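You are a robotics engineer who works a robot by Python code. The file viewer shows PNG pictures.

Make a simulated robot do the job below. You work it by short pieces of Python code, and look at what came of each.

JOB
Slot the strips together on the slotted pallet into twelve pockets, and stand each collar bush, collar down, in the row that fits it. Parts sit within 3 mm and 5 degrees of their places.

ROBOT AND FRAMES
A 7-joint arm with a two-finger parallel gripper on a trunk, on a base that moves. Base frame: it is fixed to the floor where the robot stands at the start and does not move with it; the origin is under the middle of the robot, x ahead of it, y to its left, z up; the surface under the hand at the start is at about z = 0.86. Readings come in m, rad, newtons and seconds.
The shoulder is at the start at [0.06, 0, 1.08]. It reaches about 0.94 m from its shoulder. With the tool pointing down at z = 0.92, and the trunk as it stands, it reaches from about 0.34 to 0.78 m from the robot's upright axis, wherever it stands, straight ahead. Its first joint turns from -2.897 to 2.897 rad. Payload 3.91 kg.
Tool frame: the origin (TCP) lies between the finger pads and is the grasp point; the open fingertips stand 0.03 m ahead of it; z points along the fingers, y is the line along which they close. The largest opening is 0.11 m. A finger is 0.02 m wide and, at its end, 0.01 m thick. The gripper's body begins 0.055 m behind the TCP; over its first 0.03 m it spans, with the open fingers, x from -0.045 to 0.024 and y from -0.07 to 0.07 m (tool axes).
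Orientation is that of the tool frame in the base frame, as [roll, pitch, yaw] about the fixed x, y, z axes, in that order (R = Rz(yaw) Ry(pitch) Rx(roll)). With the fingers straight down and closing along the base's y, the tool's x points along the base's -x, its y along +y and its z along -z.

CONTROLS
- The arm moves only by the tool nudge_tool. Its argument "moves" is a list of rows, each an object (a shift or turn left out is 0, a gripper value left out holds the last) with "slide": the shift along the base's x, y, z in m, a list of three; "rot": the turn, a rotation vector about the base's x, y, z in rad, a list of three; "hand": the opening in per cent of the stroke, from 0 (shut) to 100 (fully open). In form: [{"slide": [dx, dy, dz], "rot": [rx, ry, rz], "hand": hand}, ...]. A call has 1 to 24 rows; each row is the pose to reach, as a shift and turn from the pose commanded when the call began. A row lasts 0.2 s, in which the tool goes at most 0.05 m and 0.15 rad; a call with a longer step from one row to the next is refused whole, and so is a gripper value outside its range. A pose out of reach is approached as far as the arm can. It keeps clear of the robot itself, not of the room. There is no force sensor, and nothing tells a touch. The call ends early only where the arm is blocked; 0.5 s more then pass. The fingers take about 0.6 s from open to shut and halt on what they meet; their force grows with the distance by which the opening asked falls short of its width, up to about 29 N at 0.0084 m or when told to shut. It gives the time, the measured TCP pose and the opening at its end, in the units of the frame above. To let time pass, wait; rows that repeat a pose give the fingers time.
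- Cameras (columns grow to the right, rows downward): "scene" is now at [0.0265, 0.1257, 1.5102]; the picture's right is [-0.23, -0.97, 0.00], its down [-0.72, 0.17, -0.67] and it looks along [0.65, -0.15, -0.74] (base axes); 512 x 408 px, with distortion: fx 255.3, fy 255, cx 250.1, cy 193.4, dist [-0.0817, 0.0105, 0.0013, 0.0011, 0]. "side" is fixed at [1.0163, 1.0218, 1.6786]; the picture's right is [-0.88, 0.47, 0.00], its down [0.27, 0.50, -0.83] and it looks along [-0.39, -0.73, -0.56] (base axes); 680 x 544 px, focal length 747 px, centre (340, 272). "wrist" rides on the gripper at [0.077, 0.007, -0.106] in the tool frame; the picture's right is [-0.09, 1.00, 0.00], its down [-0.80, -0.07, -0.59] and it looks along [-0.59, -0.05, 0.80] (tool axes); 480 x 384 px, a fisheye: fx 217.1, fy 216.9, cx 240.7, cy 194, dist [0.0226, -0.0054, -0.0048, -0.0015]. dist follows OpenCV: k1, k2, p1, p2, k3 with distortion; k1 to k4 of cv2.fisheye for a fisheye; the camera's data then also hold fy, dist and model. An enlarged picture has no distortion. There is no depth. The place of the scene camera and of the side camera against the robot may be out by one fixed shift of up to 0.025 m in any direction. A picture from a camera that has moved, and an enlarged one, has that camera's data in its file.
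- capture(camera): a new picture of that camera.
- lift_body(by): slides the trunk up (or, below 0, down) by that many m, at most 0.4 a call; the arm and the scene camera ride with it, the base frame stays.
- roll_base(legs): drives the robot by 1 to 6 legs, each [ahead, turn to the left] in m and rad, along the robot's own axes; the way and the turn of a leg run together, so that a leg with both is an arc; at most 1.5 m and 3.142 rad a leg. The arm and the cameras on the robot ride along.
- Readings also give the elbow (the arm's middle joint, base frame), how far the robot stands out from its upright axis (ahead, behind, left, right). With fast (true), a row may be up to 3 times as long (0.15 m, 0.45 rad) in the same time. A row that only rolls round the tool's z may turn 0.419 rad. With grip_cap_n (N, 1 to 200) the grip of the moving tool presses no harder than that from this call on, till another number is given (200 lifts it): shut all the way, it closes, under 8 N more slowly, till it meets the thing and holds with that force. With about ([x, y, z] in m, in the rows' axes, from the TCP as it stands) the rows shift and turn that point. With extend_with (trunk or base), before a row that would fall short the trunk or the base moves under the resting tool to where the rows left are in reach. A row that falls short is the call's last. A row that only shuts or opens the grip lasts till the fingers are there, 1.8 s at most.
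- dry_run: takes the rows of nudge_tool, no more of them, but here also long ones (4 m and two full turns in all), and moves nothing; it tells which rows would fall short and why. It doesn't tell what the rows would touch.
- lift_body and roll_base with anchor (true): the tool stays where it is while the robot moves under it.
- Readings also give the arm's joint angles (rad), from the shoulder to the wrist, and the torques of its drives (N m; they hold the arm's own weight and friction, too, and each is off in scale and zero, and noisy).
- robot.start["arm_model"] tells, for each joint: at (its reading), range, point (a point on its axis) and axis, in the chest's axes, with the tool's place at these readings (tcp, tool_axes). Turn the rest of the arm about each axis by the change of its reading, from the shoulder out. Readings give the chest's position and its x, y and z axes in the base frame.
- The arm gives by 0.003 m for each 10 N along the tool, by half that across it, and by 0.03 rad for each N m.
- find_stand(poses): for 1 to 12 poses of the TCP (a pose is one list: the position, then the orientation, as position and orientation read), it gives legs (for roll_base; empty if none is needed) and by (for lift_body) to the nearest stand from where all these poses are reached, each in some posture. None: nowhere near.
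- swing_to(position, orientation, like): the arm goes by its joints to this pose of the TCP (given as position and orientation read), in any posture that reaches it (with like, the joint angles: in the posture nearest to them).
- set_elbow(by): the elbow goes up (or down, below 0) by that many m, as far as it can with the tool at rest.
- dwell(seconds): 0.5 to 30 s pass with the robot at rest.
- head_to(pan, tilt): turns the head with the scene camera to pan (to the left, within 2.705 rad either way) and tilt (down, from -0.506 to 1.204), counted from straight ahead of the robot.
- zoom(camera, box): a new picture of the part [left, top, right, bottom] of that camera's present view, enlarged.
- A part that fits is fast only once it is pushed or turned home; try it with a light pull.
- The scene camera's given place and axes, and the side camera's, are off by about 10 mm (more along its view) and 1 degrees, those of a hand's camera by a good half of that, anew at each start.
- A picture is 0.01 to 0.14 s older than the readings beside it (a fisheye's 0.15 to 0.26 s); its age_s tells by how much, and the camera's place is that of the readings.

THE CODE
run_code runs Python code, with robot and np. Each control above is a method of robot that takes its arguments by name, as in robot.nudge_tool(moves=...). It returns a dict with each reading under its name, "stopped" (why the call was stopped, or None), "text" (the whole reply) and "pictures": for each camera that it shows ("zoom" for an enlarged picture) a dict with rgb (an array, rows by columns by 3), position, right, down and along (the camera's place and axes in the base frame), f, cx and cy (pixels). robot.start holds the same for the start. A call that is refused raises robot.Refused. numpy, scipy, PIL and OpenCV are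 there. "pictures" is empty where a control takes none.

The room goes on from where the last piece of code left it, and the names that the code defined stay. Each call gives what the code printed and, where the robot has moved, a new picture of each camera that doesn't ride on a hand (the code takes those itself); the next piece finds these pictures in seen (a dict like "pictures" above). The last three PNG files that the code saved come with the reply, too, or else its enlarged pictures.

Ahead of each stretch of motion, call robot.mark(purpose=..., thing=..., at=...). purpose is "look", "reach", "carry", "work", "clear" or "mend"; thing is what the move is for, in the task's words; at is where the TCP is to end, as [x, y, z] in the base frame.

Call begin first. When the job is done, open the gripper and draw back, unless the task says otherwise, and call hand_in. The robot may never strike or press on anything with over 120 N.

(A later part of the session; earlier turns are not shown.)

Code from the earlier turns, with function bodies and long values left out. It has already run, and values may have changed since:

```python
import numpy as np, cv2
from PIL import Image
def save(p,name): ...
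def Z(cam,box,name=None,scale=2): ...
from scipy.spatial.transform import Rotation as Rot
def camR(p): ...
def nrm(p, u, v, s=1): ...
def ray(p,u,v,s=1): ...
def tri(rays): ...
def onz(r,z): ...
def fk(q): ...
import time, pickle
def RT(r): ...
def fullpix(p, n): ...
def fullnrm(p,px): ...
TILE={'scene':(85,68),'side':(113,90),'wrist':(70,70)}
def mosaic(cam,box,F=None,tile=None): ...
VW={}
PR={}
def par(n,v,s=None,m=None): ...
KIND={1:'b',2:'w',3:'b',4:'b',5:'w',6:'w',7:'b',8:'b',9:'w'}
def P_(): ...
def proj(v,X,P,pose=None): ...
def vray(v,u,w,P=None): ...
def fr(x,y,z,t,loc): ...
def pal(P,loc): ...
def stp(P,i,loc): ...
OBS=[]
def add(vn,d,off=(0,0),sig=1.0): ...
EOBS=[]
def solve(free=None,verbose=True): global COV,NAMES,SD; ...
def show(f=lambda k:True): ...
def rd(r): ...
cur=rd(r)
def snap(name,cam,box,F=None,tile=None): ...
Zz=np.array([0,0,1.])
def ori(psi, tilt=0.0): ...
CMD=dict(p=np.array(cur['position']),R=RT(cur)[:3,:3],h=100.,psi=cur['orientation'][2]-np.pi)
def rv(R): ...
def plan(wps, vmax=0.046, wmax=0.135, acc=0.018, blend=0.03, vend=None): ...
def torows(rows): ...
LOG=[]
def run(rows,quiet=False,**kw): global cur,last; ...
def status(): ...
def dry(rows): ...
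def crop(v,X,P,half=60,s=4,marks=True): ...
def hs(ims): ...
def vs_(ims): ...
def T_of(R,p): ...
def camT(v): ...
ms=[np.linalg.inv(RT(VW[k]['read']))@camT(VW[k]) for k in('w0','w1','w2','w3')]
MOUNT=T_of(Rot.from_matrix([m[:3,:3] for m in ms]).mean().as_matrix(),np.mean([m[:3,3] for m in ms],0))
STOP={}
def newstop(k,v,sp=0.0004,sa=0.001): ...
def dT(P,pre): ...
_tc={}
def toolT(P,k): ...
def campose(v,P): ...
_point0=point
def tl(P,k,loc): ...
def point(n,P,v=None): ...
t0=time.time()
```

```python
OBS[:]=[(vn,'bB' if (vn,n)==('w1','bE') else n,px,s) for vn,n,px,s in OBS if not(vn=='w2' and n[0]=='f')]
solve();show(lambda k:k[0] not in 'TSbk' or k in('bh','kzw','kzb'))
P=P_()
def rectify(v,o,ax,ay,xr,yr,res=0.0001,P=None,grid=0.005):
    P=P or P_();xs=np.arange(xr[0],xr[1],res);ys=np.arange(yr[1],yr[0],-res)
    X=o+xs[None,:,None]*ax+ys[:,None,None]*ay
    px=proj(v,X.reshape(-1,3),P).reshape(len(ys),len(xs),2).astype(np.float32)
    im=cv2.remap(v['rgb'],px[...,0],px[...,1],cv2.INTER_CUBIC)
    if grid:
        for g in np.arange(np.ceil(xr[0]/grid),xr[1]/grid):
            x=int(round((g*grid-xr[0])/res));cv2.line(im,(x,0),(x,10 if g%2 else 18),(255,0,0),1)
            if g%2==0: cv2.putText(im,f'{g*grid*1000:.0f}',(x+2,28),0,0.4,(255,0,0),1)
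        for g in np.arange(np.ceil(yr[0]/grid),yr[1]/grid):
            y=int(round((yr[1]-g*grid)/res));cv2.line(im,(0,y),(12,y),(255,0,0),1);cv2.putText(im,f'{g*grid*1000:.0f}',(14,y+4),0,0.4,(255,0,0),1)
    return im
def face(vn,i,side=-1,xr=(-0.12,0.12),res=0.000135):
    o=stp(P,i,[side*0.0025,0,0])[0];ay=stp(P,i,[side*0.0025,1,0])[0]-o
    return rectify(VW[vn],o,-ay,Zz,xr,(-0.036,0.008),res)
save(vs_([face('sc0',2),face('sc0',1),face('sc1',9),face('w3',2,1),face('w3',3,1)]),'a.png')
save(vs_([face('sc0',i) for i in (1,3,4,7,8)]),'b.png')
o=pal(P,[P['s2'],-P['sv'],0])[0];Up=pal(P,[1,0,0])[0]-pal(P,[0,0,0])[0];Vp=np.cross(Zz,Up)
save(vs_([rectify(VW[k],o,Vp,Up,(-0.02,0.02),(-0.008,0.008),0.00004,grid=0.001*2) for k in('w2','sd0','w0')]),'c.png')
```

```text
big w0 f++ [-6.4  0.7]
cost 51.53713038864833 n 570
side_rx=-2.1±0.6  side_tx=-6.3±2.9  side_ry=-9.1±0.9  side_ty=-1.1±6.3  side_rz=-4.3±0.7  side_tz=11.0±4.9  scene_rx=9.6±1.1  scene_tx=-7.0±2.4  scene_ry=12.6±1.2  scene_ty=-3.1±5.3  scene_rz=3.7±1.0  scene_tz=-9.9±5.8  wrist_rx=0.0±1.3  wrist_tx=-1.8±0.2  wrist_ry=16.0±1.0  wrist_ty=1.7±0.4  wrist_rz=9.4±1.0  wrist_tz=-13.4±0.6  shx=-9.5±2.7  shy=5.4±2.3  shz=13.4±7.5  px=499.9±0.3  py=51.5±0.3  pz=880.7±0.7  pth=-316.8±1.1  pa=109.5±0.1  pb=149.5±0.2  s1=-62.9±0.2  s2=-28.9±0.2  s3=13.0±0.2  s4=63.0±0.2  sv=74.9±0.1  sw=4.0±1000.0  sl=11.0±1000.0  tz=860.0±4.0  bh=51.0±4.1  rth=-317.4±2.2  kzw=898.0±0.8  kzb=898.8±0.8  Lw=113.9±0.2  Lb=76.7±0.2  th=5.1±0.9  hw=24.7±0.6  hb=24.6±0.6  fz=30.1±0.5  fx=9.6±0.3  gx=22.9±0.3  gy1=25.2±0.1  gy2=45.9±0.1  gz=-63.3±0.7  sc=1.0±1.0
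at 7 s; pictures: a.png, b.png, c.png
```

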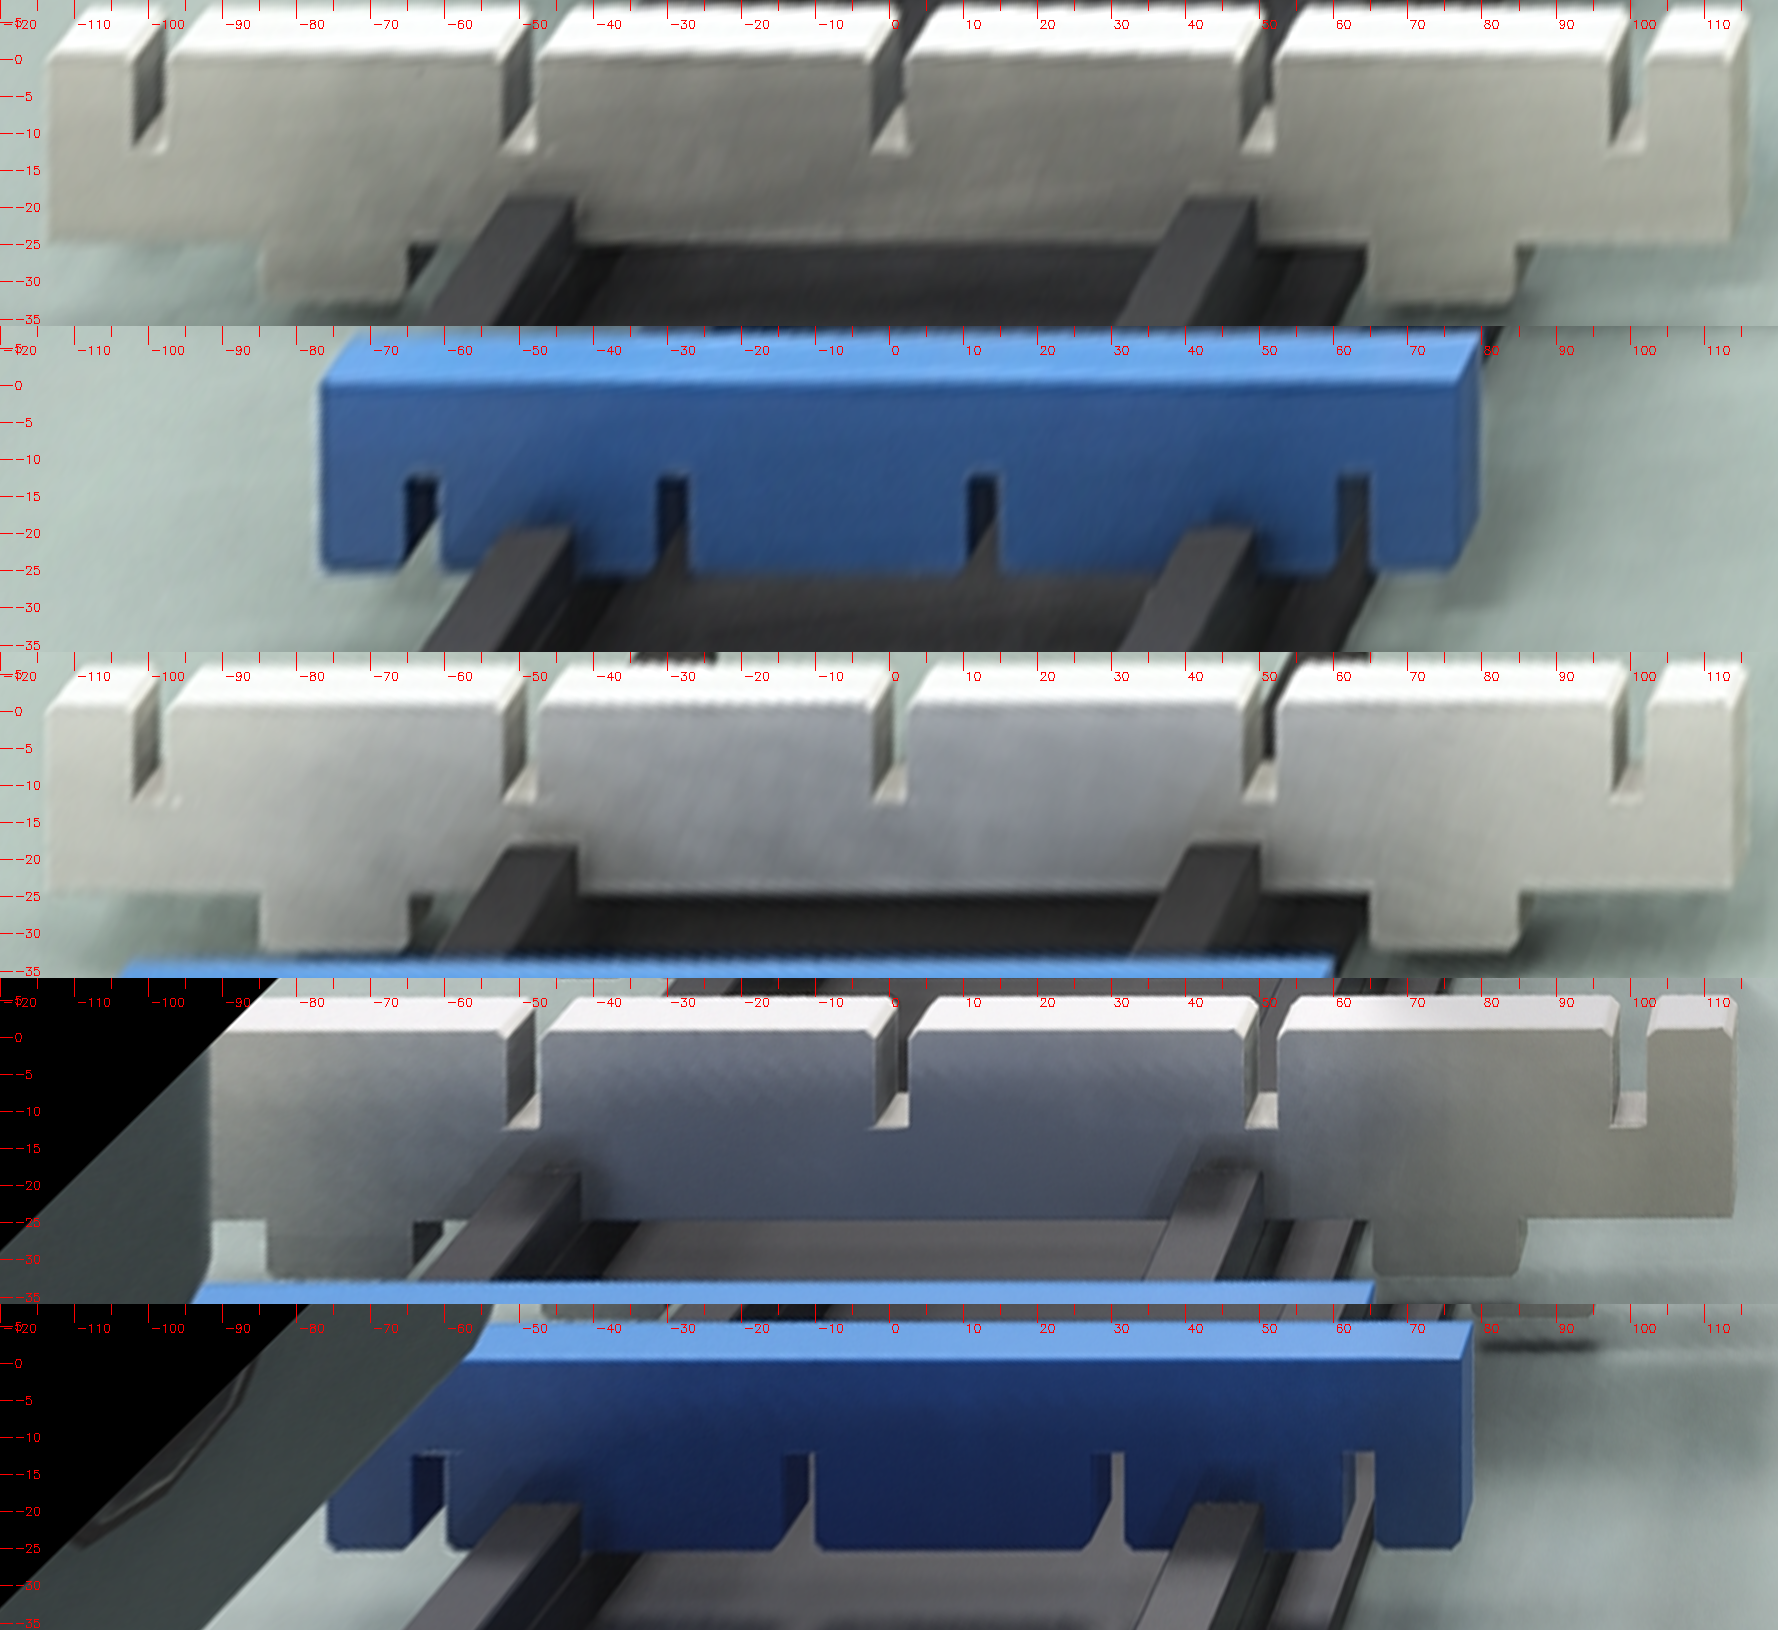

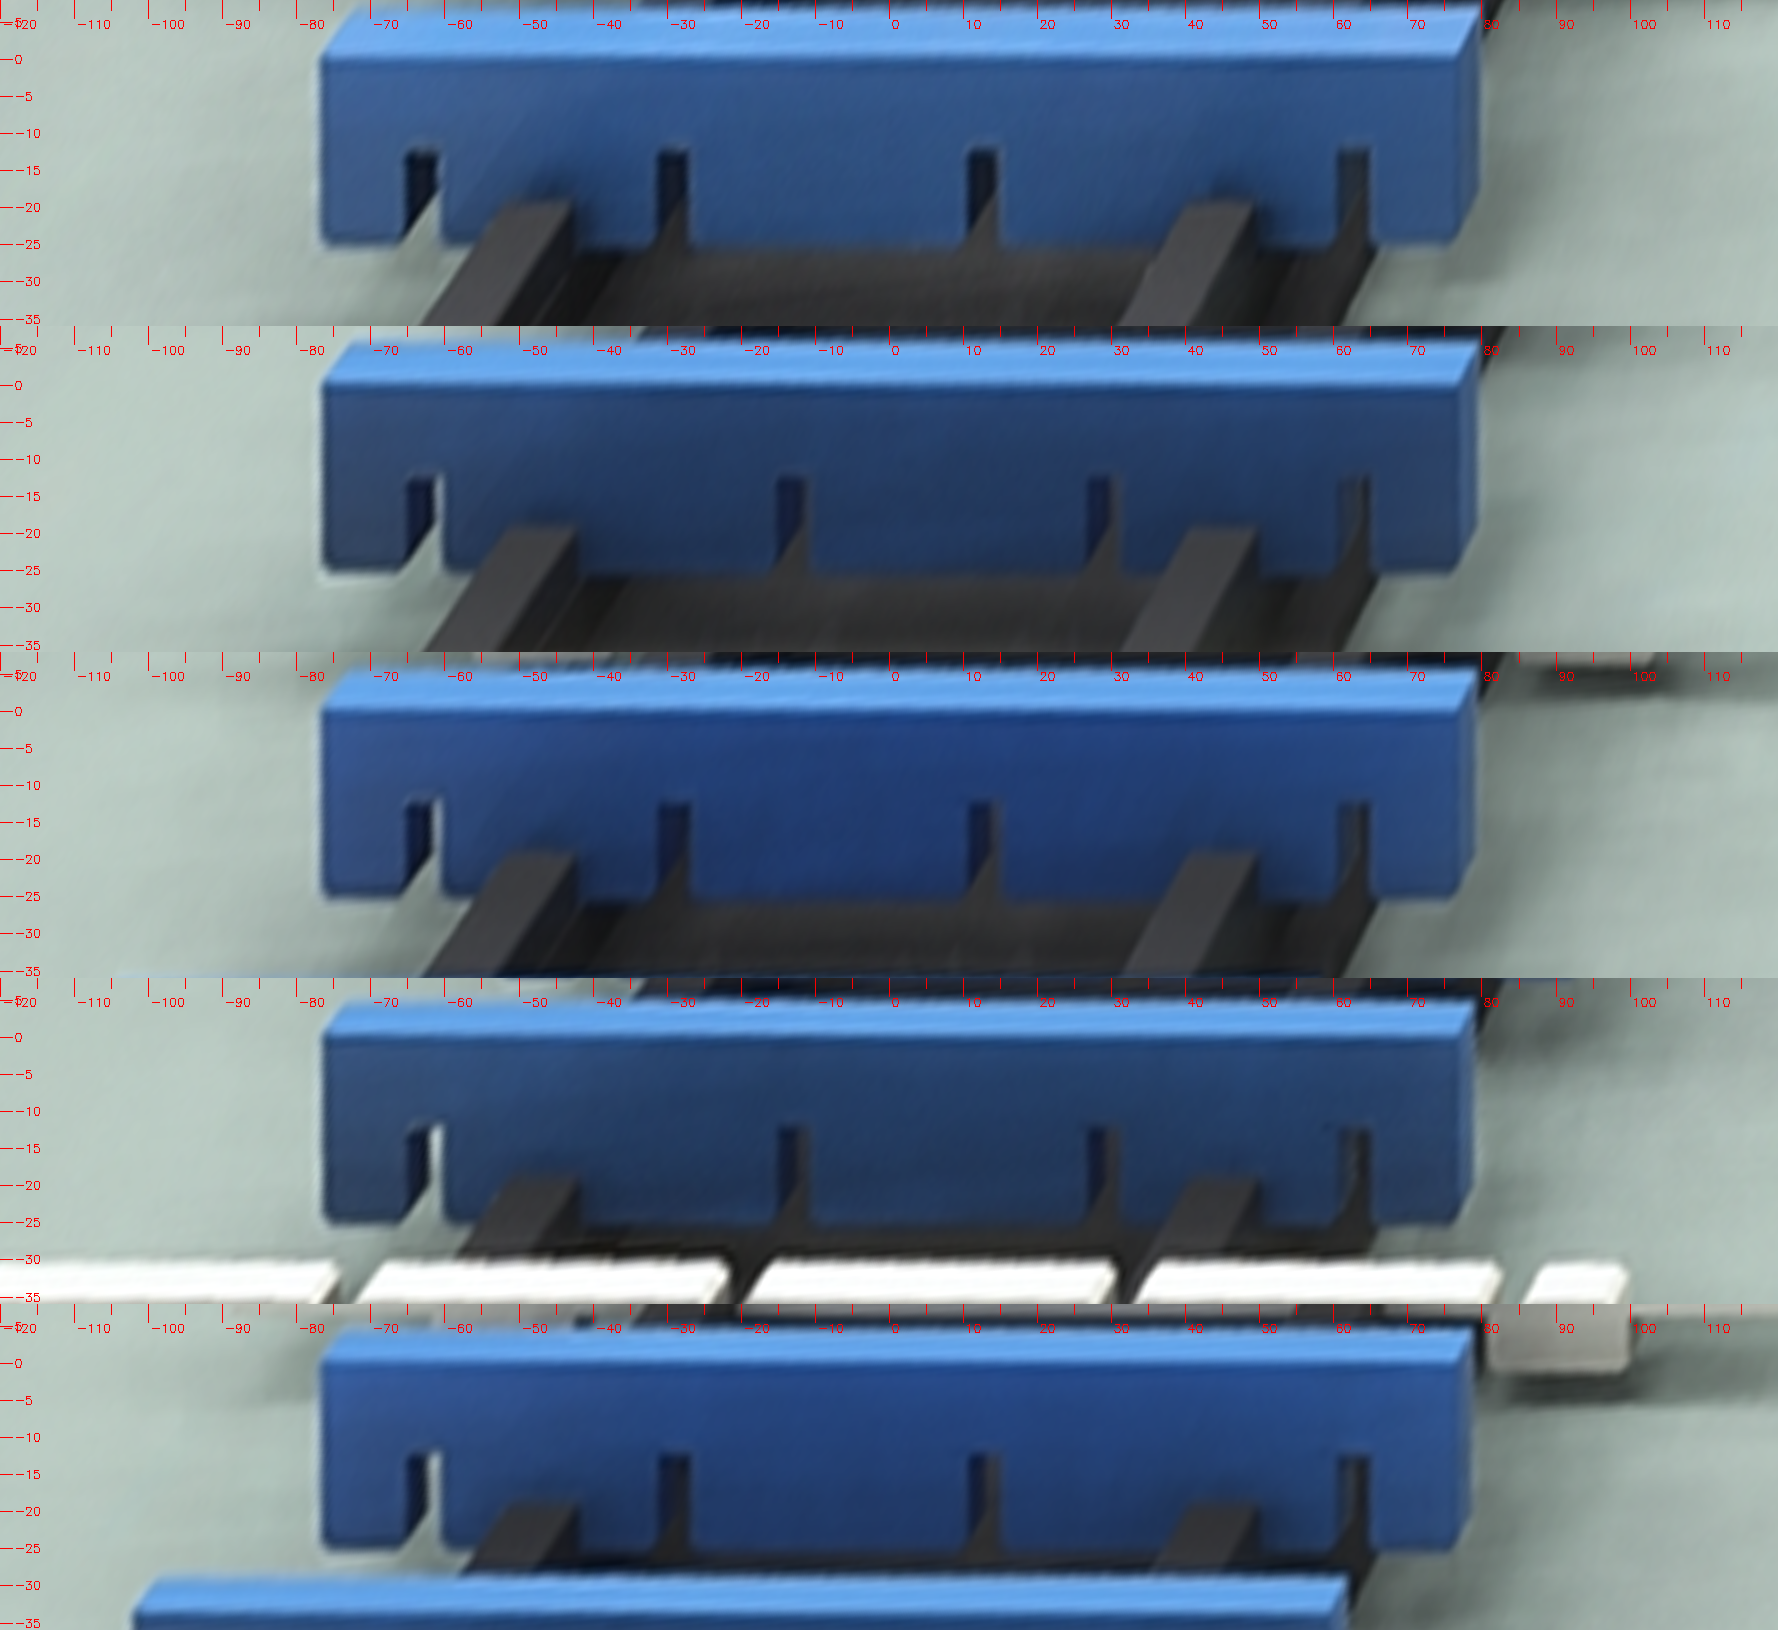

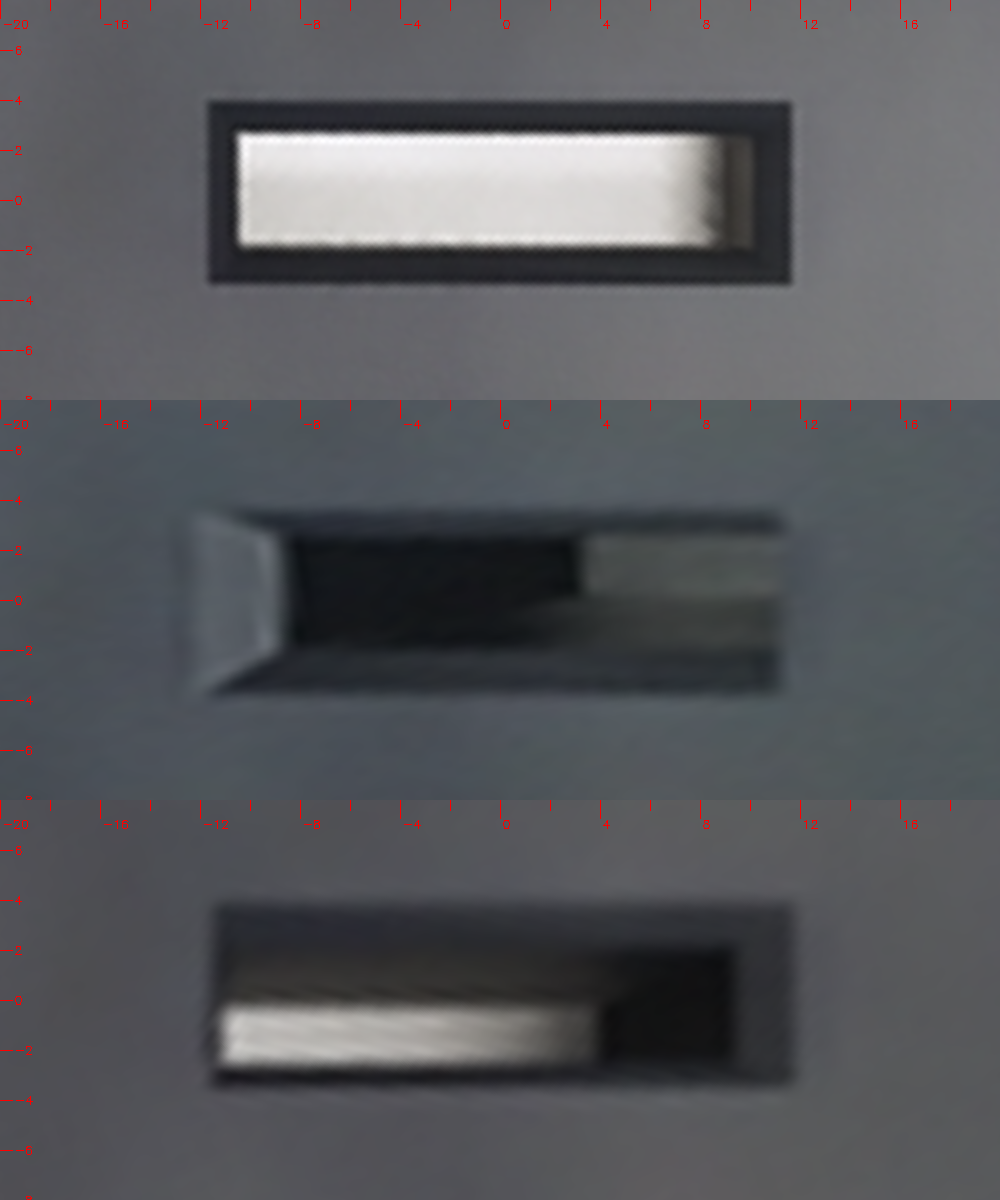

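```python
from scipy.ndimage import map_coordinates,gaussian_filter1d
HT=0.002;CH=0.0012;SWD=0.0023
def profile(kind,sgn=1):
    # polygon (y,z), top at z=0, counter-clockwise
    if kind=='w':
        pts=[(-0.114,-0.025)]
        for c in(-0.075,0.075): pts+=[(c-0.01,-0.025),(c-0.01,-0.032),(c-0.009,-0.033),(c+0.009,-0.033),(c+0.01,-0.032),(c+0.01,-0.025)]
        pts+=[(0.114,-0.025),(0.114,-CH),(0.114-CH,0)]
        for c in(0.1,0.05,0,-0.05,-0.1): pts+=[(c+SWD+CH,0),(c+SWD,-CH),(c+SWD,-0.013),(c-SWD,-0.013),(c-SWD,-CH),(c-SWD-CH,0)]
        pts+=[(-0.114+CH,0),(-0.114,-CH)]
    else:
        pts=[(-0.077,-0.025+CH),(-0.077+CH,-0.025)]
        for c in sorted(sgn*np.array([0.063,0.029,-0.013,-0.063])): pts+=[(c-SWD-CH,-0.025),(c-SWD,-0.025+CH),(c-SWD,-0.012),(c+SWD,-0.012),(c+SWD,-0.025+CH),(c+SWD+CH,-0.025)]
        pts+=[(0.077-CH,-0.025),(0.077,-0.025+CH),(0.077,0),(-0.077,0)]
    return np.array(pts)
BS={1:1,3:-1,4:1,7:-1,8:1}   # +1: narrow end toward +v in the rack
def strip_segs(kind,sgn=1):
    p=profile(kind,sgn);n=len(p);S=[]
    def en(i):
        d=p[(i+1)%n]-p[i%n];d=d/np.linalg.norm(d);return np.array([0,d[1],-d[0]])
    for i in range(n):
        a,b=p[i],p[(i+1)%n]
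        if np.linalg.norm(b-a)>0.005:
            for s in(-1,1): S.append((np.r_[s*HT,a],np.r_[s*HT,b],np.array([s,0,0.]),en(i)))
        S.append((np.r_[-HT,a],np.r_[HT,a],en(i-1),en(i)))
    return S
def strip_boxes(kind,sgn=1):
    if kind=='w':
        B=[((-0.114,-0.025),(0.114,-0.013))]+[((c-0.01,-0.033),(c+0.01,-0.024)) for c in(-0.075,0.075)]
        e=[-0.114]+[c+s*SWD for c in(-0.1,-0.05,0,0.05,0.1) for s in(-1,1)]+[0.114];B+=[((e[i]+0.0007,-0.014),(e[i+1]-0.0007,0)) for i in range(0,12,2)]
    else:
        B=[((-0.077,-0.012),(0.077,0))];e=[-0.077]+[c+s*SWD for c in sorted(sgn*np.array([0.063,0.029,-0.013,-0.063])) for s in(-1,1)]+[0.077];B+=[((e[i]+0.0007,-0.025),(e[i+1]-0.0007,-0.011)) for i in range(0,10,2)]
    return [(np.r_[-HT,a],np.r_[HT,b]) for a,b in B]
def Tof(fun,P):
    X=fun(P,np.array([[0,0,0],[1,0,0],[0,1,0],[0,0,1.]]));return T_of((X[1:]-X[0]).T,X[0])
def hit(o,X,T,lo,hi):
    a=(o-T[:3,3])@T[:3,:3];b=(X-T[:3,3])@T[:3,:3];d=b-a;d=np.where(np.abs(d)<1e-12,1e-12,d)
    t1=(lo-a)/d;t2=(hi-a)/d;tn=np.minimum(t1,t2).max(1);tf=np.maximum(t1,t2).min(1)
    return (tn<tf)&(tn<1)&(tf>0)
def grip_boxes(P,k,m=0.0015):
    T=toolT(P,k);w=STOP[k]['read']['opening']/2
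    B=[((-0.025,-0.058,-0.11),(0.025,0.058,-0.053)),((-0.047,-0.02,-0.11),(-0.02,0.02,-0.053)),((-0.045,-0.05,-0.3),(0.04,0.05,-0.11))]
    for s in(-1,1):
        for (t,z0,z1) in((0.011,-0.06,0.03),(0.016,-0.06,0.003)):
            y=sorted([s*w,s*(w+t)]);B.append(((-0.0105,y[0],z0),(0.0105,y[1],z1)))
    return [(T,np.array(a)-m,np.array(b)+m) for a,b in B]
def body_boxes(P,fun,kind,sgn,m):
    T=Tof(fun,P);return [(T,a-m,b+m) for a,b in strip_boxes(kind,sgn)]
def measure(vn,label,fun,segs,occ=(),w=4,step=25,sig=1.0,P=None,thr=3.0,store=True,keep=None):
    v=VW[vn];P=P or P_();pose=campose(v,P);T=Tof(fun,P);ol=(pose[1]-T[:3,3])@T[:3,:3]
    L=[];D=[];HL=[]
    for a,b,n1,n2 in segs:
        vd=ol-(a+b)/2;vd/=np.linalg.norm(vd);f1,f2=vd@n1,vd@n2
        if max(f1,f2)<0.0: continue
        X=fun(P,np.array([a,b]))
        if (((X-pose[1])@pose[0])[:,2]<0.02).any(): continue
        ln=np.linalg.norm(np.diff(proj(v,X,P,pose),axis=0))
        if ln<9: continue
        n=int(min(12,max(1,ln//step)))
        for t in (np.arange(n)+0.5)/n: L.append(a+t*(b-a));D.append((b-a)/np.linalg.norm(b-a));HL.append(min(8,ln/n*0.3))
    if not L: return 0
    L=np.array(L);D=np.array(D);HL=np.array(HL);X=fun(P,L);ok=np.ones(len(L),bool)
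    if keep: ok&=keep(L)
    for Tb,lo,hi in occ: ok&=~hit(pose[1],X,Tb,lo,hi)
    px=proj(v,X,P,pose);tg=proj(v,fun(P,L+D*1e-4),P,pose)-px;tg/=np.linalg.norm(tg,axis=1)[:,None];nn=np.c_[-tg[:,1],tg[:,0]]
    # skip samples that lie too close to another parallel model edge
    H,W=v['rgb'].shape[:2];ok&=(px[:,0]>w+10)&(px[:,0]<W-w-10)&(px[:,1]>w+10)&(px[:,1]<H-w-10)
    out=[];s=np.arange(-w-3,w+3.01,0.25)
    allseg=[]
    for a,b,n1,n2 in segs:
        vd=ol-(a+b)/2
        if max(vd@n1,vd@n2)>0: allseg.append(np.array([a,b]))
    AS=proj(v,fun(P,np.concatenate(allseg)),P,pose).reshape(-1,2,2)
    for i in np.nonzero(ok)[0]:
        ta=(AS-px[i])@tg[i];na=(AS-px[i])@nn[i];cr=(ta[:,0]*ta[:,1]<0)
        dn=np.abs(na[cr,0]+(na[cr,1]-na[cr,0])*(-ta[cr,0])/(ta[cr,1]-ta[cr,0]));dn=dn[dn>0.05]
        ww=w
        if len(dn):
            if dn.min()<3.5: continue
            ww=min(w,max(2,dn.min()*0.55))
        g=px[i]+s[:,None,None]*nn[i]+np.linspace(-HL[i],HL[i],7)[None,:,None]*tg[i]
        pr=cv2.remap(v['rgb'],g[...,0].astype(np.float32),g[...,1].astype(np.float32),cv2.INTER_CUBIC).astype(float)
        if (pr.sum(2)==0).any(): continue
        gm=np.linalg.norm(gaussian_filter1d(pr.mean(1),3,axis=0,order=1),axis=1)*4
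        m=np.abs(s)<=ww;j=np.nonzero(m)[0][np.argmax(gm[m])]
        if gm[j]<thr or gm[j]<gm[j-1] or gm[j]<gm[j+1]: continue
        o=s[j]+0.25*0.5*(gm[j-1]-gm[j+1])/(gm[j-1]-2*gm[j]+gm[j+1]-1e-9)
        out.append((i,o))
    EOBS[:]=[e for e in EOBS if (e[0],e[1])!=(vn,label)]
    if not out: return 0
    idx=[i for i,_ in out];o=np.array([o for _,o in out]);Lk=L[idx]
    EOBS.append((vn,label,lambda P,Lk=Lk:fun(P,Lk),px[idx]+o[:,None]*nn[idx],nn[idx],sig))
    return len(idx)
def rect_segs(cx,cy,a,b,z=0,out=True):
    c=[np.array([cx+i*a,cy+j*b,z]) for i,j in((-1,-1),(1,-1),(1,1),(-1,1))];N=[(0,-1,0),(1,0,0),(0,1,0),(-1,0,0)]
    return [(c[i],c[(i+1)%4],np.array([0,0,1.]),np.array(N[i],float)*(1 if out else -1)) for i in range(4)]
SU=[-0.063,-0.029,0.013,0.063]
SLOTSEG=[s for u in SU for v_ in(-0.075,0.075) for s in rect_segs(u,v_,0.00365,0.01165,out=False)]
for i,u in enumerate(SU): par(f's{i+1}',u,1e-5)
par('sv',0.075,1e-5);par('th',0.004,1e-5);par('Lw',0.1138,0.0003);par('Lb',0.077,1e-5);par('hw',0.025,0.001);par('hb',0.025,0.001)
RACK=set(range(1,10))
def sfun(i): return lambda P,loc:stp(P,i,loc)
def rack_occ(P,own=None):
    o=[]
    for j in RACK: o+=body_boxes(P,sfun(j),KIND[j],BS.get(j,1),-0.0003 if j==own else 0.001)
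    T=Tof(sfun(5),P)
    o+=[(T,np.array([-0.15,c-0.006,-0.04]),np.array([0.15,c+0.006,-0.018])) for c in(-0.046,0.046)]
    return o
def pal_occ(P):
    return [(Tof(pal,P),np.array([0.108,-0.05,-0.02]),np.array([0.135,0.05,0.035]))]
def remeasure(w):
    P=P_();cnt={}
    for vn in ('sc0','sd0','w0','sc1','w1','w2','w3'):
        g=grip_boxes(P,VW[vn]['stop'],0.003)
        n=measure(vn,'slots',pal,SLOTSEG,g,w=w,thr=2.5)
        for i in RACK: n+=measure(vn,f'k{i}',sfun(i),strip_segs(KIND[i],BS.get(i,1)),g+rack_occ(P,i),w=w,step=60,thr=5,sig=1.5)
        cnt[vn]=n
    print(cnt)
def erep(e):
    d={}
    for E,q in zip(EOBS,e): d.setdefault((E[0],E[1][0]),[]).append(q*E[5])
    print({k:(len(np.concatenate(v)),round(float(np.median(np.abs(np.concatenate(v)))),2)) for k,v in d.items()})
OBS[:]=[(vn,n,px,s*(3 if n[0] in 'kLR' and len(n)!=2 or n[0] in 'LR' else 1)) for vn,n,px,s in OBS]
PR['kzw'][0]=PR['kzb'][0]=0.8987
t0=time.time()
for w in (5,3):
    remeasure(w);r,e=solve();erep(e);print(time.time()-t0)
show()
```

```text
{'sc0': 233, 'sd0': 326, 'w0': 112, 'sc1': 366, 'w1': 48, 'w2': 54, 'w3': 260}
  big w0 f++ [-6.9  0.8]
cost 409.77664744639145 n 1969
{('sc0', 's'): (32, 0.36), ('sc0', 'k'): (201, 0.33), ('sd0', 's'): (32, 0.24), ('sd0', 'k'): (294, 0.35), ('w0', 's'): (23, 0.34), ('w0', 'k'): (89, 0.31), ('sc1', 's'): (42, 0.96), ('sc1', 'k'): (324, 0.36), ('w1', 's'): (44, 0.25), ('w1', 'k'): (4, 1.16), ('w2', 's'): (43, 1.37), ('w2', 'k'): (11, 0.96), ('w3', 'k'): (260, 0.44)}
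6.084940195083618
{'sc0': 233, 'sd0': 332, 'w0': 113, 'sc1': 362, 'w1': 48, 'w2': 57, 'w3': 271}
  big w0 f++ [-6.9  0.9]
cost 229.07866366659704 n 1986
{('sc0', 's'): (29, 0.15), ('sc0', 'k'): (204, 0.33), ('sd0', 's'): (39, 0.16), ('sd0', 'k'): (293, 0.35), ('w0', 's'): (23, 0.15), ('w0', 'k'): (90, 0.29), ('sc1', 's'): (33, 0.19), ('sc1', 'k'): (329, 0.34), ('w1', 's'): (44, 0.2), ('w1', 'k'): (4, 0.81), ('w2', 's'): (45, 0.54), ('w2', 'k'): (12, 0.77), ('w3', 'k'): (271, 0.42)}
12.082756519317627
side_rx=-2.1±0.4  side_tx=-5.6±2.7  side_ry=-9.2±0.8  side_ty=-1.4±6.3  side_rz=-4.9±0.6  side_tz=10.5±4.6  scene_rx=10.1±0.9  scene_tx=-5.5±2.2  scene_ry=11.4±1.1  scene_ty=-2.4±5.3  scene_rz=4.3±1.0  scene_tz=-10.4±5.8  wrist_rx=-0.6±0.9  wrist_tx=-1.9±0.1  wrist_ry=16.3±0.8  wrist_ty=1.5±0.4  wrist_rz=9.7±0.9  wrist_tz=-13.7±0.6  shx=-8.7±2.5  shy=5.6±2.2  shz=13.6±7.5  px=500.1±0.3  py=51.4±0.3  pz=881.0±0.7  pth=-316.4±0.9  pa=109.5±0.1  pb=149.6±0.1  s1=-63.0±0.0  s2=-29.0±0.0  s3=13.0±0.0  s4=63.0±0.0  sv=75.0±0.0  sw=4.0±1000.0  sl=11.0±1000.0  tz=860.0±4.0  bh=50.9±4.1  bxA=896.2±0.4  byA=98.4±0.5  bxB=819.8±0.4  byB=112.9±0.5  bxC=899.3±0.4  byC=-6.3±0.6  bxD=856.3±0.5  byD=-227.1±0.6  bxE=778.6±0.4  byE=-184.2±0.6  bxF=701.8±0.5  byF=-228.6±0.5  bxG=571.2±0.4  byG=-270.5±0.4  bxH=798.0±0.6  byH=-481.2±0.7  bxI=648.4±0.7  byI=-572.1±0.8  bxJ=582.7±0.7  byJ=-538.6±0.7  bxK=456.4±0.6  byK=-462.6±0.5  bxL=399.0±0.4  byL=-138.0±0.3  kx1=513.6±0.5  ky1=394.1±0.3  kt1=0.5±1.9  kx2=543.1±0.4  ky2=384.4±0.3  kt2=0.1±1.8  kx3=572.5±0.4  ky3=374.7±0.3  kt3=-0.3±1.9  kx4=602.0±0.4  ky4=365.1±0.3  kt4=-0.1±2.0  kx5=631.4±0.4  ky5=355.4±0.3  kt5=-0.1±1.8  kx6=660.8±0.4  ky6=345.8±0.3  kt6=0.3±1.8  kx7=690.2±0.4  ky7=336.1±0.4  kt7=-0.2±2.0  kx8=719.6±0.4  ky8=326.4±0.4  kt8=0.1±2.1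  kx9=749.0±0.4  ky9=316.7±0.4  kt9=-0.3±1.8  rth=-317.4±1.9  kzw=899.0±0.7  kzb=899.0±0.7  Lw=113.9±0.2  Lb=77.0±0.0  th=4.0±0.0  hw=25.2±0.8  hb=24.8±0.8  fz=30.1±0.5  fx=9.7±0.3  T0_dx=-0.1±0.3  T0_ax=-0.9±0.7  S0_dx=0.0±0.4  S0_ax=0.1±0.8  T0_dy=-0.2±0.3  T0_ay=-0.2±0.8  S0_dy=0.0±0.4  S0_ay=0.2±0.7  T0_dz=-0.7±0.3  T0_az=0.8±0.6  S0_dz=0.1±0.3  S0_az=0.3±0.7  T1_dx=-0.3±0.3  T1_ax=0.8±0.8  S1_dx=0.0±0.4  S1_ax=0.0±0.7  T1_dy=0.1±0.3  T1_ay=-0.3±0.8  S1_dy=0.1±0.4  S1_ay=-0.2±0.7  T1_dz=0.3±0.3  T1_az=-0.2±0.7  S1_dz=-0.1±0.3  S1_az=-0.1±0.7  T2_dx=0.9±0.3  T2_ax=-1.4±0.9  S2_dx=-0.1±0.4  S2_ax=-0.3±0.9  T2_dy=-0.3±0.3  T2_ay=0.6±0.8  S2_dy=-0.1±0.4  S2_ay=0.2±0.8  T2_dz=-0.3±0.3  T2_az=-1.0±0.7  S2_dz=-0.0±0.4  S2_az=-0.3±0.9  T3_dx=-0.2±0.4  T3_ax=0.5±0.8  S3_dx=0.0±0.4  S3_ax=0.1±0.9  T3_dy=0.5±0.3  T3_ay=0.7±0.7  S3_dy=0.0±0.4  S3_ay=-0.2±0.7  T3_dz=0.7±0.3  T3_az=0.1±0.7  S3_dz=0.0±0.4  S3_az=0.0±0.8  gx=23.2±0.2  gy1=25.2±0.1  gy2=45.9±0.1  gz=-63.6±0.7  sc=1.0±1.0
at 7 s; pictures: none, as the robot has not moved
```

```python
P=P_()
def dd(T,T0): return ((T[:3,3]-T0[:3,3])*1000).round(2),(rv(T[:3,:3]@T0[:3,:3].T)*1000).round(1)
for k in range(4):
    F=toolT(P,k);print(k,'read-fit',*dd(STOP[k]['Tr'],F),'cam-fit',*dd(STOP[k]['Tc'],F))
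for k,(c,_) in zip((2,3),LOG): print('fit-cmd',*dd(toolT(P,k),T_of(c['R'],c['p'])))
print(robot.capture(camera='wrist')['pictures']['wrist']['position'],VW['w3']['position'],VW['w3s']['position'])
```

```text
0 read-fit [-0.41  0.03  0.47] [0.7 0.9 0.8] cam-fit [0.09 0.25 0.66] [ 0.9  0.2 -0.8]
1 read-fit [ 0.52 -0.07  0.45] [ 0.2  0.5 -0.1] cam-fit [ 0.27 -0.09 -0.26] [-0.8  0.3  0.2]
2 read-fit [-0.38  0.1   0.01] [ 2.6 -1.4 -0.2] cam-fit [-0.86  0.27  0.27] [ 1.4 -0.6  1. ]
3 read-fit [-0.27 -0.35 -0.92] [-1.1 -2.  -0. ] cam-fit [ 0.24 -0.46 -0.66] [-0.5 -0.7 -0.1]
fit-cmd [-0.32 -0.6  -1.01] [ 2.   0.7 -1.2]
fit-cmd [ 0.27 -2.15 -0.48] [ 0.6  3.8 -1.2]
[0.6854 0.1884 1.1002] [0.6854 0.1884 1.1002] [0.6854 0.1884 1.1002]
at 7 s; pictures: none, as the robot has not moved
```

```python
_plan=plan
def plan(wps,**kw):
    # the opening changes in one step at the start of the leg that names it
    h=CMD['h'];w2=[];hv=[h]
    for i,w in enumerate(wps):
        h=w.get('h',h);hv.append(h);w2.append({**w,'h':i+1.})
    h0=CMD['h'];CMD['h']=0.
    try: rows=_plan(w2,**kw)
    finally: CMD['h']=h0
    return [(p,R,hv[int(np.ceil(a-1e-9))]) for p,R,a in rows]
def avgT(A,B): return T_of(Rot.from_matrix([A[:3,:3],B[:3,:3]]).mean().as_matrix(),(A[:3,3]+B[:3,3])/2)
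for k in STOP:
    STOP[k]['Tc']=avgT(STOP[k]['Tc'],STOP[k]['Tr'])
solve(verbose=False);P=P_()
def begin_stop():
    k=max(STOP)+1;p=robot.capture(camera='wrist')['pictures']['wrist'];v=dict(p);v['read']=dict(cur)
    newstop(k,v);STOP[k]['Tc']=avgT(STOP[k]['Tc'],STOP[k]['Tr']);STOP[k]['cmd']=T_of(CMD['R'],CMD['p']);STOP[k]['wfull']=p;return k
def snapX(k,cam,X,tag='',pad=6,F=None):
    # mosaic of the part of the view that holds the points X
    p=robot.capture(camera=cam)['pictures'][cam];v=dict(p);v.update(cam=cam,stop=k,position=np.array(p['position']))
    R,o=campose(v,P_());c=(np.atleast_2d(X)-o)@R;px=fullpix(p,c[:,:2]/c[:,2:]);H,W=p['rgb'].shape[:2]
    lo=np.maximum(px.min(0)-pad,0);hi=np.minimum(px.max(0)+pad,[W,H]);tw=np.array(TILE[cam]);ex=np.maximum(tw-(hi-lo),0)/2
    lo=np.clip(lo-ex,0,np.array([W,H])-tw);hi=np.minimum(np.maximum(hi+ex,lo+tw),[W,H])
    if cam=='wrist': hi[1]=min(hi[1],228)
    n={'wrist':'w','side':'sd','scene':'sc'}[cam]+str(k)+tag;v=snap(n,cam,[int(lo[0]),int(lo[1]),int(hi[0]),int(hi[1])],F=F);v['stop']=k;return n
def overlay(vn,labels=None,maxdim=1600):
    v=VW[vn];im=v['rgb'].copy();P=P_()
    for E in EOBS:
        if E[0]==vn and (labels is None or E[1] in labels):
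            q=proj(v,E[2](P),P)
            for a,b,n in zip(q,E[3],E[4]):
                t=np.array([n[1],-n[0]])*4;bad=abs((a-b)@n)>1.5
                cv2.line(im,tuple(np.round((a-t)*16).astype(int).tolist()),tuple(np.round((a+t)*16).astype(int).tolist()),(255,0,0) if bad else (0,200,0),1,cv2.LINE_AA,4)
    s=maxdim/max(im.shape[:2])
    return cv2.resize(im,None,fx=s,fy=s,interpolation=cv2.INTER_AREA) if s<1 else im
GD=0.011  # TCP above the strip's top: fingertips 19 mm down its faces
def rackpose(i,side=1,dy=0.):
    P=P_();return stp(P,i,[0,dy,GD])[0],ori(P['rth']+side*np.pi/2)
g,Rg=rackpose(9)
robot.mark(purpose='reach',thing='white strip',at=g.tolist())
rows=plan([dict(p=g+[0,0,0.05],R=Rg,h=18,b=0.02),dict(p=g,v=0.016)]);print(len(rows));run(rows)
k=begin_stop();print(dd(STOP[k]['Tc'],T_of(Rg,g)))
n1=snapX(k,'wrist',stp(P,9,[[-0.07,-0.114,0],[0.02,-0.114,0],[-0.04,0.04,0],[0.02,0.04,0]]))
n2=snapX(k,'side',stp(P,9,[[-0.03,-0.02,0.1],[0.03,0.114,-0.03]]))
save(hs([VW[n1]['rgb'],VW[n2]['rgb']]),'a.png');print(VW[n1]['rgb'].shape,VW[n2]['rgb'].shape)
```

```text
7
t 9.3 pos [0.7478, 0.3161, 0.9105] err mm [-1.2 -0.6  0.5] mrad [-1.7  4.3  0.2] open 0.0198 q [-0.642, 1.166, 0.503, 0.836, -0.487, 1.236, -0.532] chest z 1.0805
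(array([-1.53,  0.08, -0.51]), array([-1.1,  4.7, -0.7]))
(1827, 1415, 3) (943, 666, 3)
at 9 s; pictures: scene, side
```

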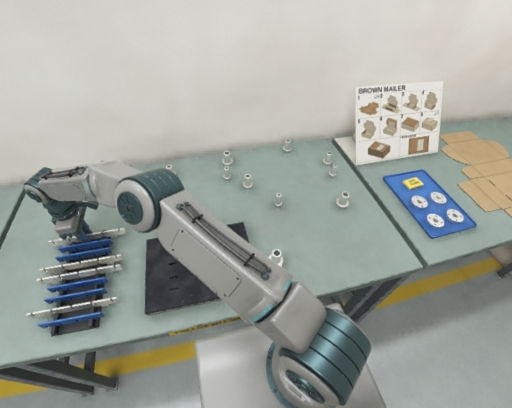

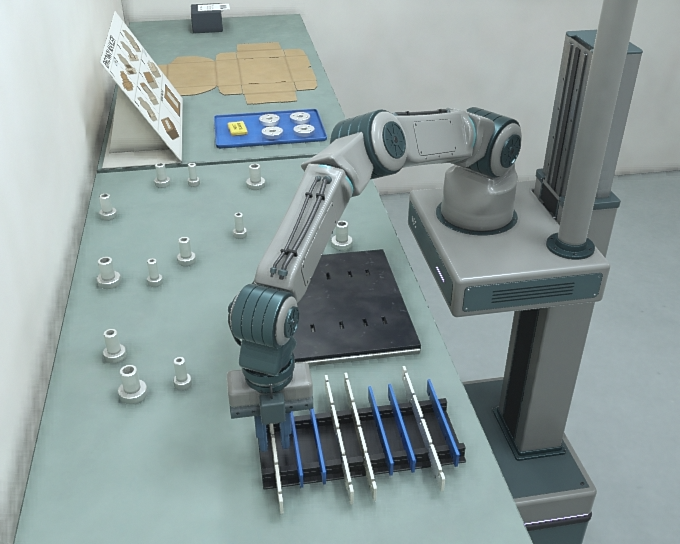

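```python
def save(p,name,mx=1800):
    im=p['rgb'] if isinstance(p,dict) else p;s=mx/max(im.shape[:2])
    if s<1: im=cv2.resize(im,None,fx=s,fy=s,interpolation=cv2.INTER_AREA)
    Image.fromarray(im).save(name)
def screws(vn,names,sig=1.0):
    v=VW[vn];P=P_();n_=0
    OBS[:]=[o for o in OBS if not(o[0]==vn and o[1] in names)]
    for n in names:
        X=point(n,P,v);q=proj(v,X,P)[0];R,o=campose(v,P);rad=0.0026*v['f']/((X-o)@R[:,2]);h=int(rad*2.2)
        x0,y0=np.round(q).astype(int)-h
        if x0<0 or y0<0: continue
        c=v['rgb'][y0:y0+2*h+1,x0:x0+2*h+1].astype(float)
        if c.shape[:2]!=(2*h+1,2*h+1): continue
        s=(c[...,1]+c[...,2])/2-c[...,0]*0.5;s=cv2.GaussianBlur(s,(0,0),0.7);bg=np.median(s);m=(s<(bg+np.percentile(s,4))/2).astype(np.uint8)
        m=cv2.morphologyEx(m,cv2.MORPH_CLOSE,np.ones((3,3),np.uint8));cs,_=cv2.findContours(m,cv2.RETR_EXTERNAL,cv2.CHAIN_APPROX_NONE)
        best=None
        for cc in cs:
            hull=cv2.convexHull(cc);M=cv2.moments(hull)
            if 0.25*np.pi*rad**2<M['m00']<1.5*np.pi*rad**2:
                ce=np.array([M['m10'],M['m01']])/M['m00']+[x0,y0]
                if np.linalg.norm(ce-q)<rad*0.9 and (best is None or np.linalg.norm(ce-q)<np.linalg.norm(best-q)): best=ce
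        if best is not None: OBS.append((vn,n,best,sig));n_+=1
    return n_
GM=['g--2','g--1','g-+1','g-+2']
def meas_rack(vn,w):
    P=P_();g=grip_boxes(P,VW[vn]['stop'],0.003)
    return sum(measure(vn,f'k{i}',sfun(i),strip_segs(KIND[i],BS.get(i,1)),g+rack_occ(P,i),w=w,step=80,thr=5,sig=2.) for i in RACK)
for w in (9,4):
    print(meas_rack(n1,w),screws(n2,GM));r,e=solve(lambda n:n.startswith(f'T{k}_'))
erep(e);P=P_();print('fit-avg',*dd(toolT(P,k),STOP[k]['Tc']),'fit-target',*dd(toolT(P,k),T_of(Rg,g)))
print([(o[1],q.round(1)) for o,q in zip(OBS,r) if o[0]==n2])
save(hs([overlay(n1),VW[n2]['rgb']]),'a.png')
```

```text
116 4
  big w0 f++ [-6.9  0.9]
cost 264.33502148137916 n 1966
133 4
  big w0 f++ [-6.9  0.9]
cost 236.34497380195083 n 1983
{('sc0', 's'): (29, 0.15), ('sc0', 'k'): (204, 0.33), ('sd0', 's'): (39, 0.16), ('sd0', 'k'): (293, 0.35), ('w0', 's'): (23, 0.15), ('w0', 'k'): (90, 0.29), ('sc1', 's'): (33, 0.19), ('sc1', 'k'): (329, 0.34), ('w1', 's'): (44, 0.2), ('w1', 'k'): (4, 0.81), ('w2', 's'): (45, 0.54), ('w2', 'k'): (12, 0.77), ('w3', 'k'): (271, 0.42), ('w4', 'k'): (133, 0.69)}
fit-avg [ 0.16 -0.57 -0.26] [0.9 1.3 0. ] fit-target [-1.37 -0.49 -0.77] [-0.2  6.  -0.7]
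[('g--2', array([0. , 0.4])), ('g--1', array([-0.1,  0.2])), ('g-+1', array([-0.3, -0.2])), ('g-+2', array([-0.1, -0.4]))]
at 9 s; pictures: a.png
```

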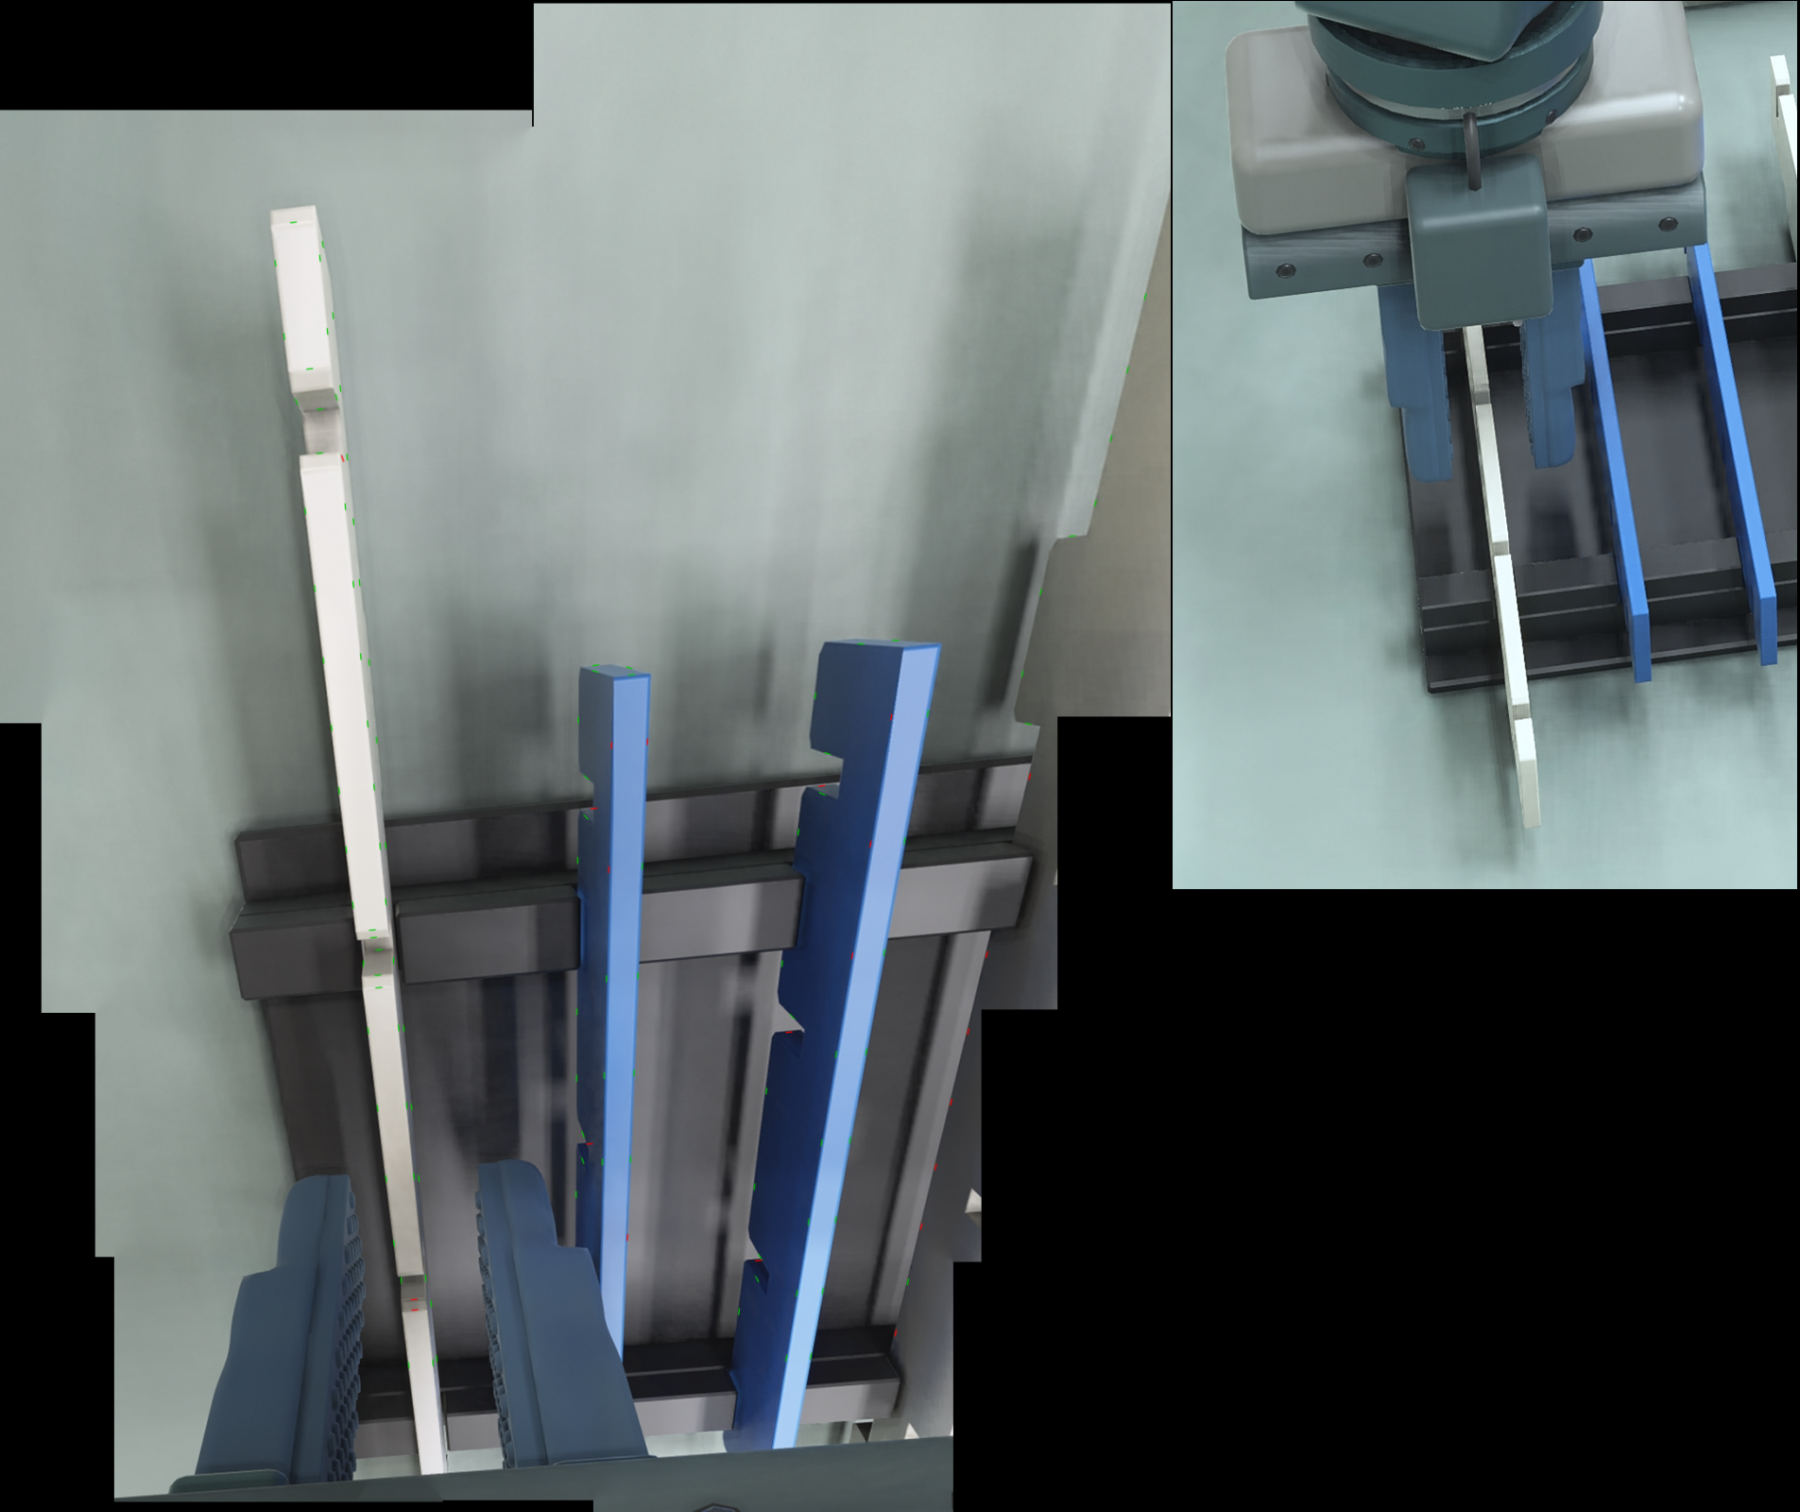

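```python
def corrected(k,pt,Rt,gain=1.0,rgain=1.0):
    F=toolT(P_(),k);return CMD['p']+gain*(pt-F[:3,3]),Rot.from_rotvec(rgain*rv(Rt@F[:3,:3].T)).as_matrix()@CMD['R']
p_,R_=corrected(k,g,Rg,rgain=0.6)
run([(p_,R_,CMD['h']),(p_,R_,0.)]);print(dd(RT(cur),T_of(Rg,g)),cur['joint torques'])
k=begin_stop();print(dd(STOP[k]['Tc'],T_of(Rg,g)))
```

```text
t 10.0 pos [0.7491, 0.3161, 0.9094] err mm [-1.3 -1.1 -1.4] mrad [-0.6  2.1  0.8] open 0.0033 q [-0.644, 1.168, 0.503, 0.827, -0.489, 1.234, -0.534] chest z 1.0805
(array([ 0.06, -0.65, -0.59]), array([-0.5, -1.5,  1.2])) [0.3, -25.34, 2.66, -7.88, -0.12, -0.13, -0.02]
(array([ 0.64, -0.04, -0.52]), array([ 0.5, -2.2,  0.6]))
at 10 s; pictures: scene, side
```

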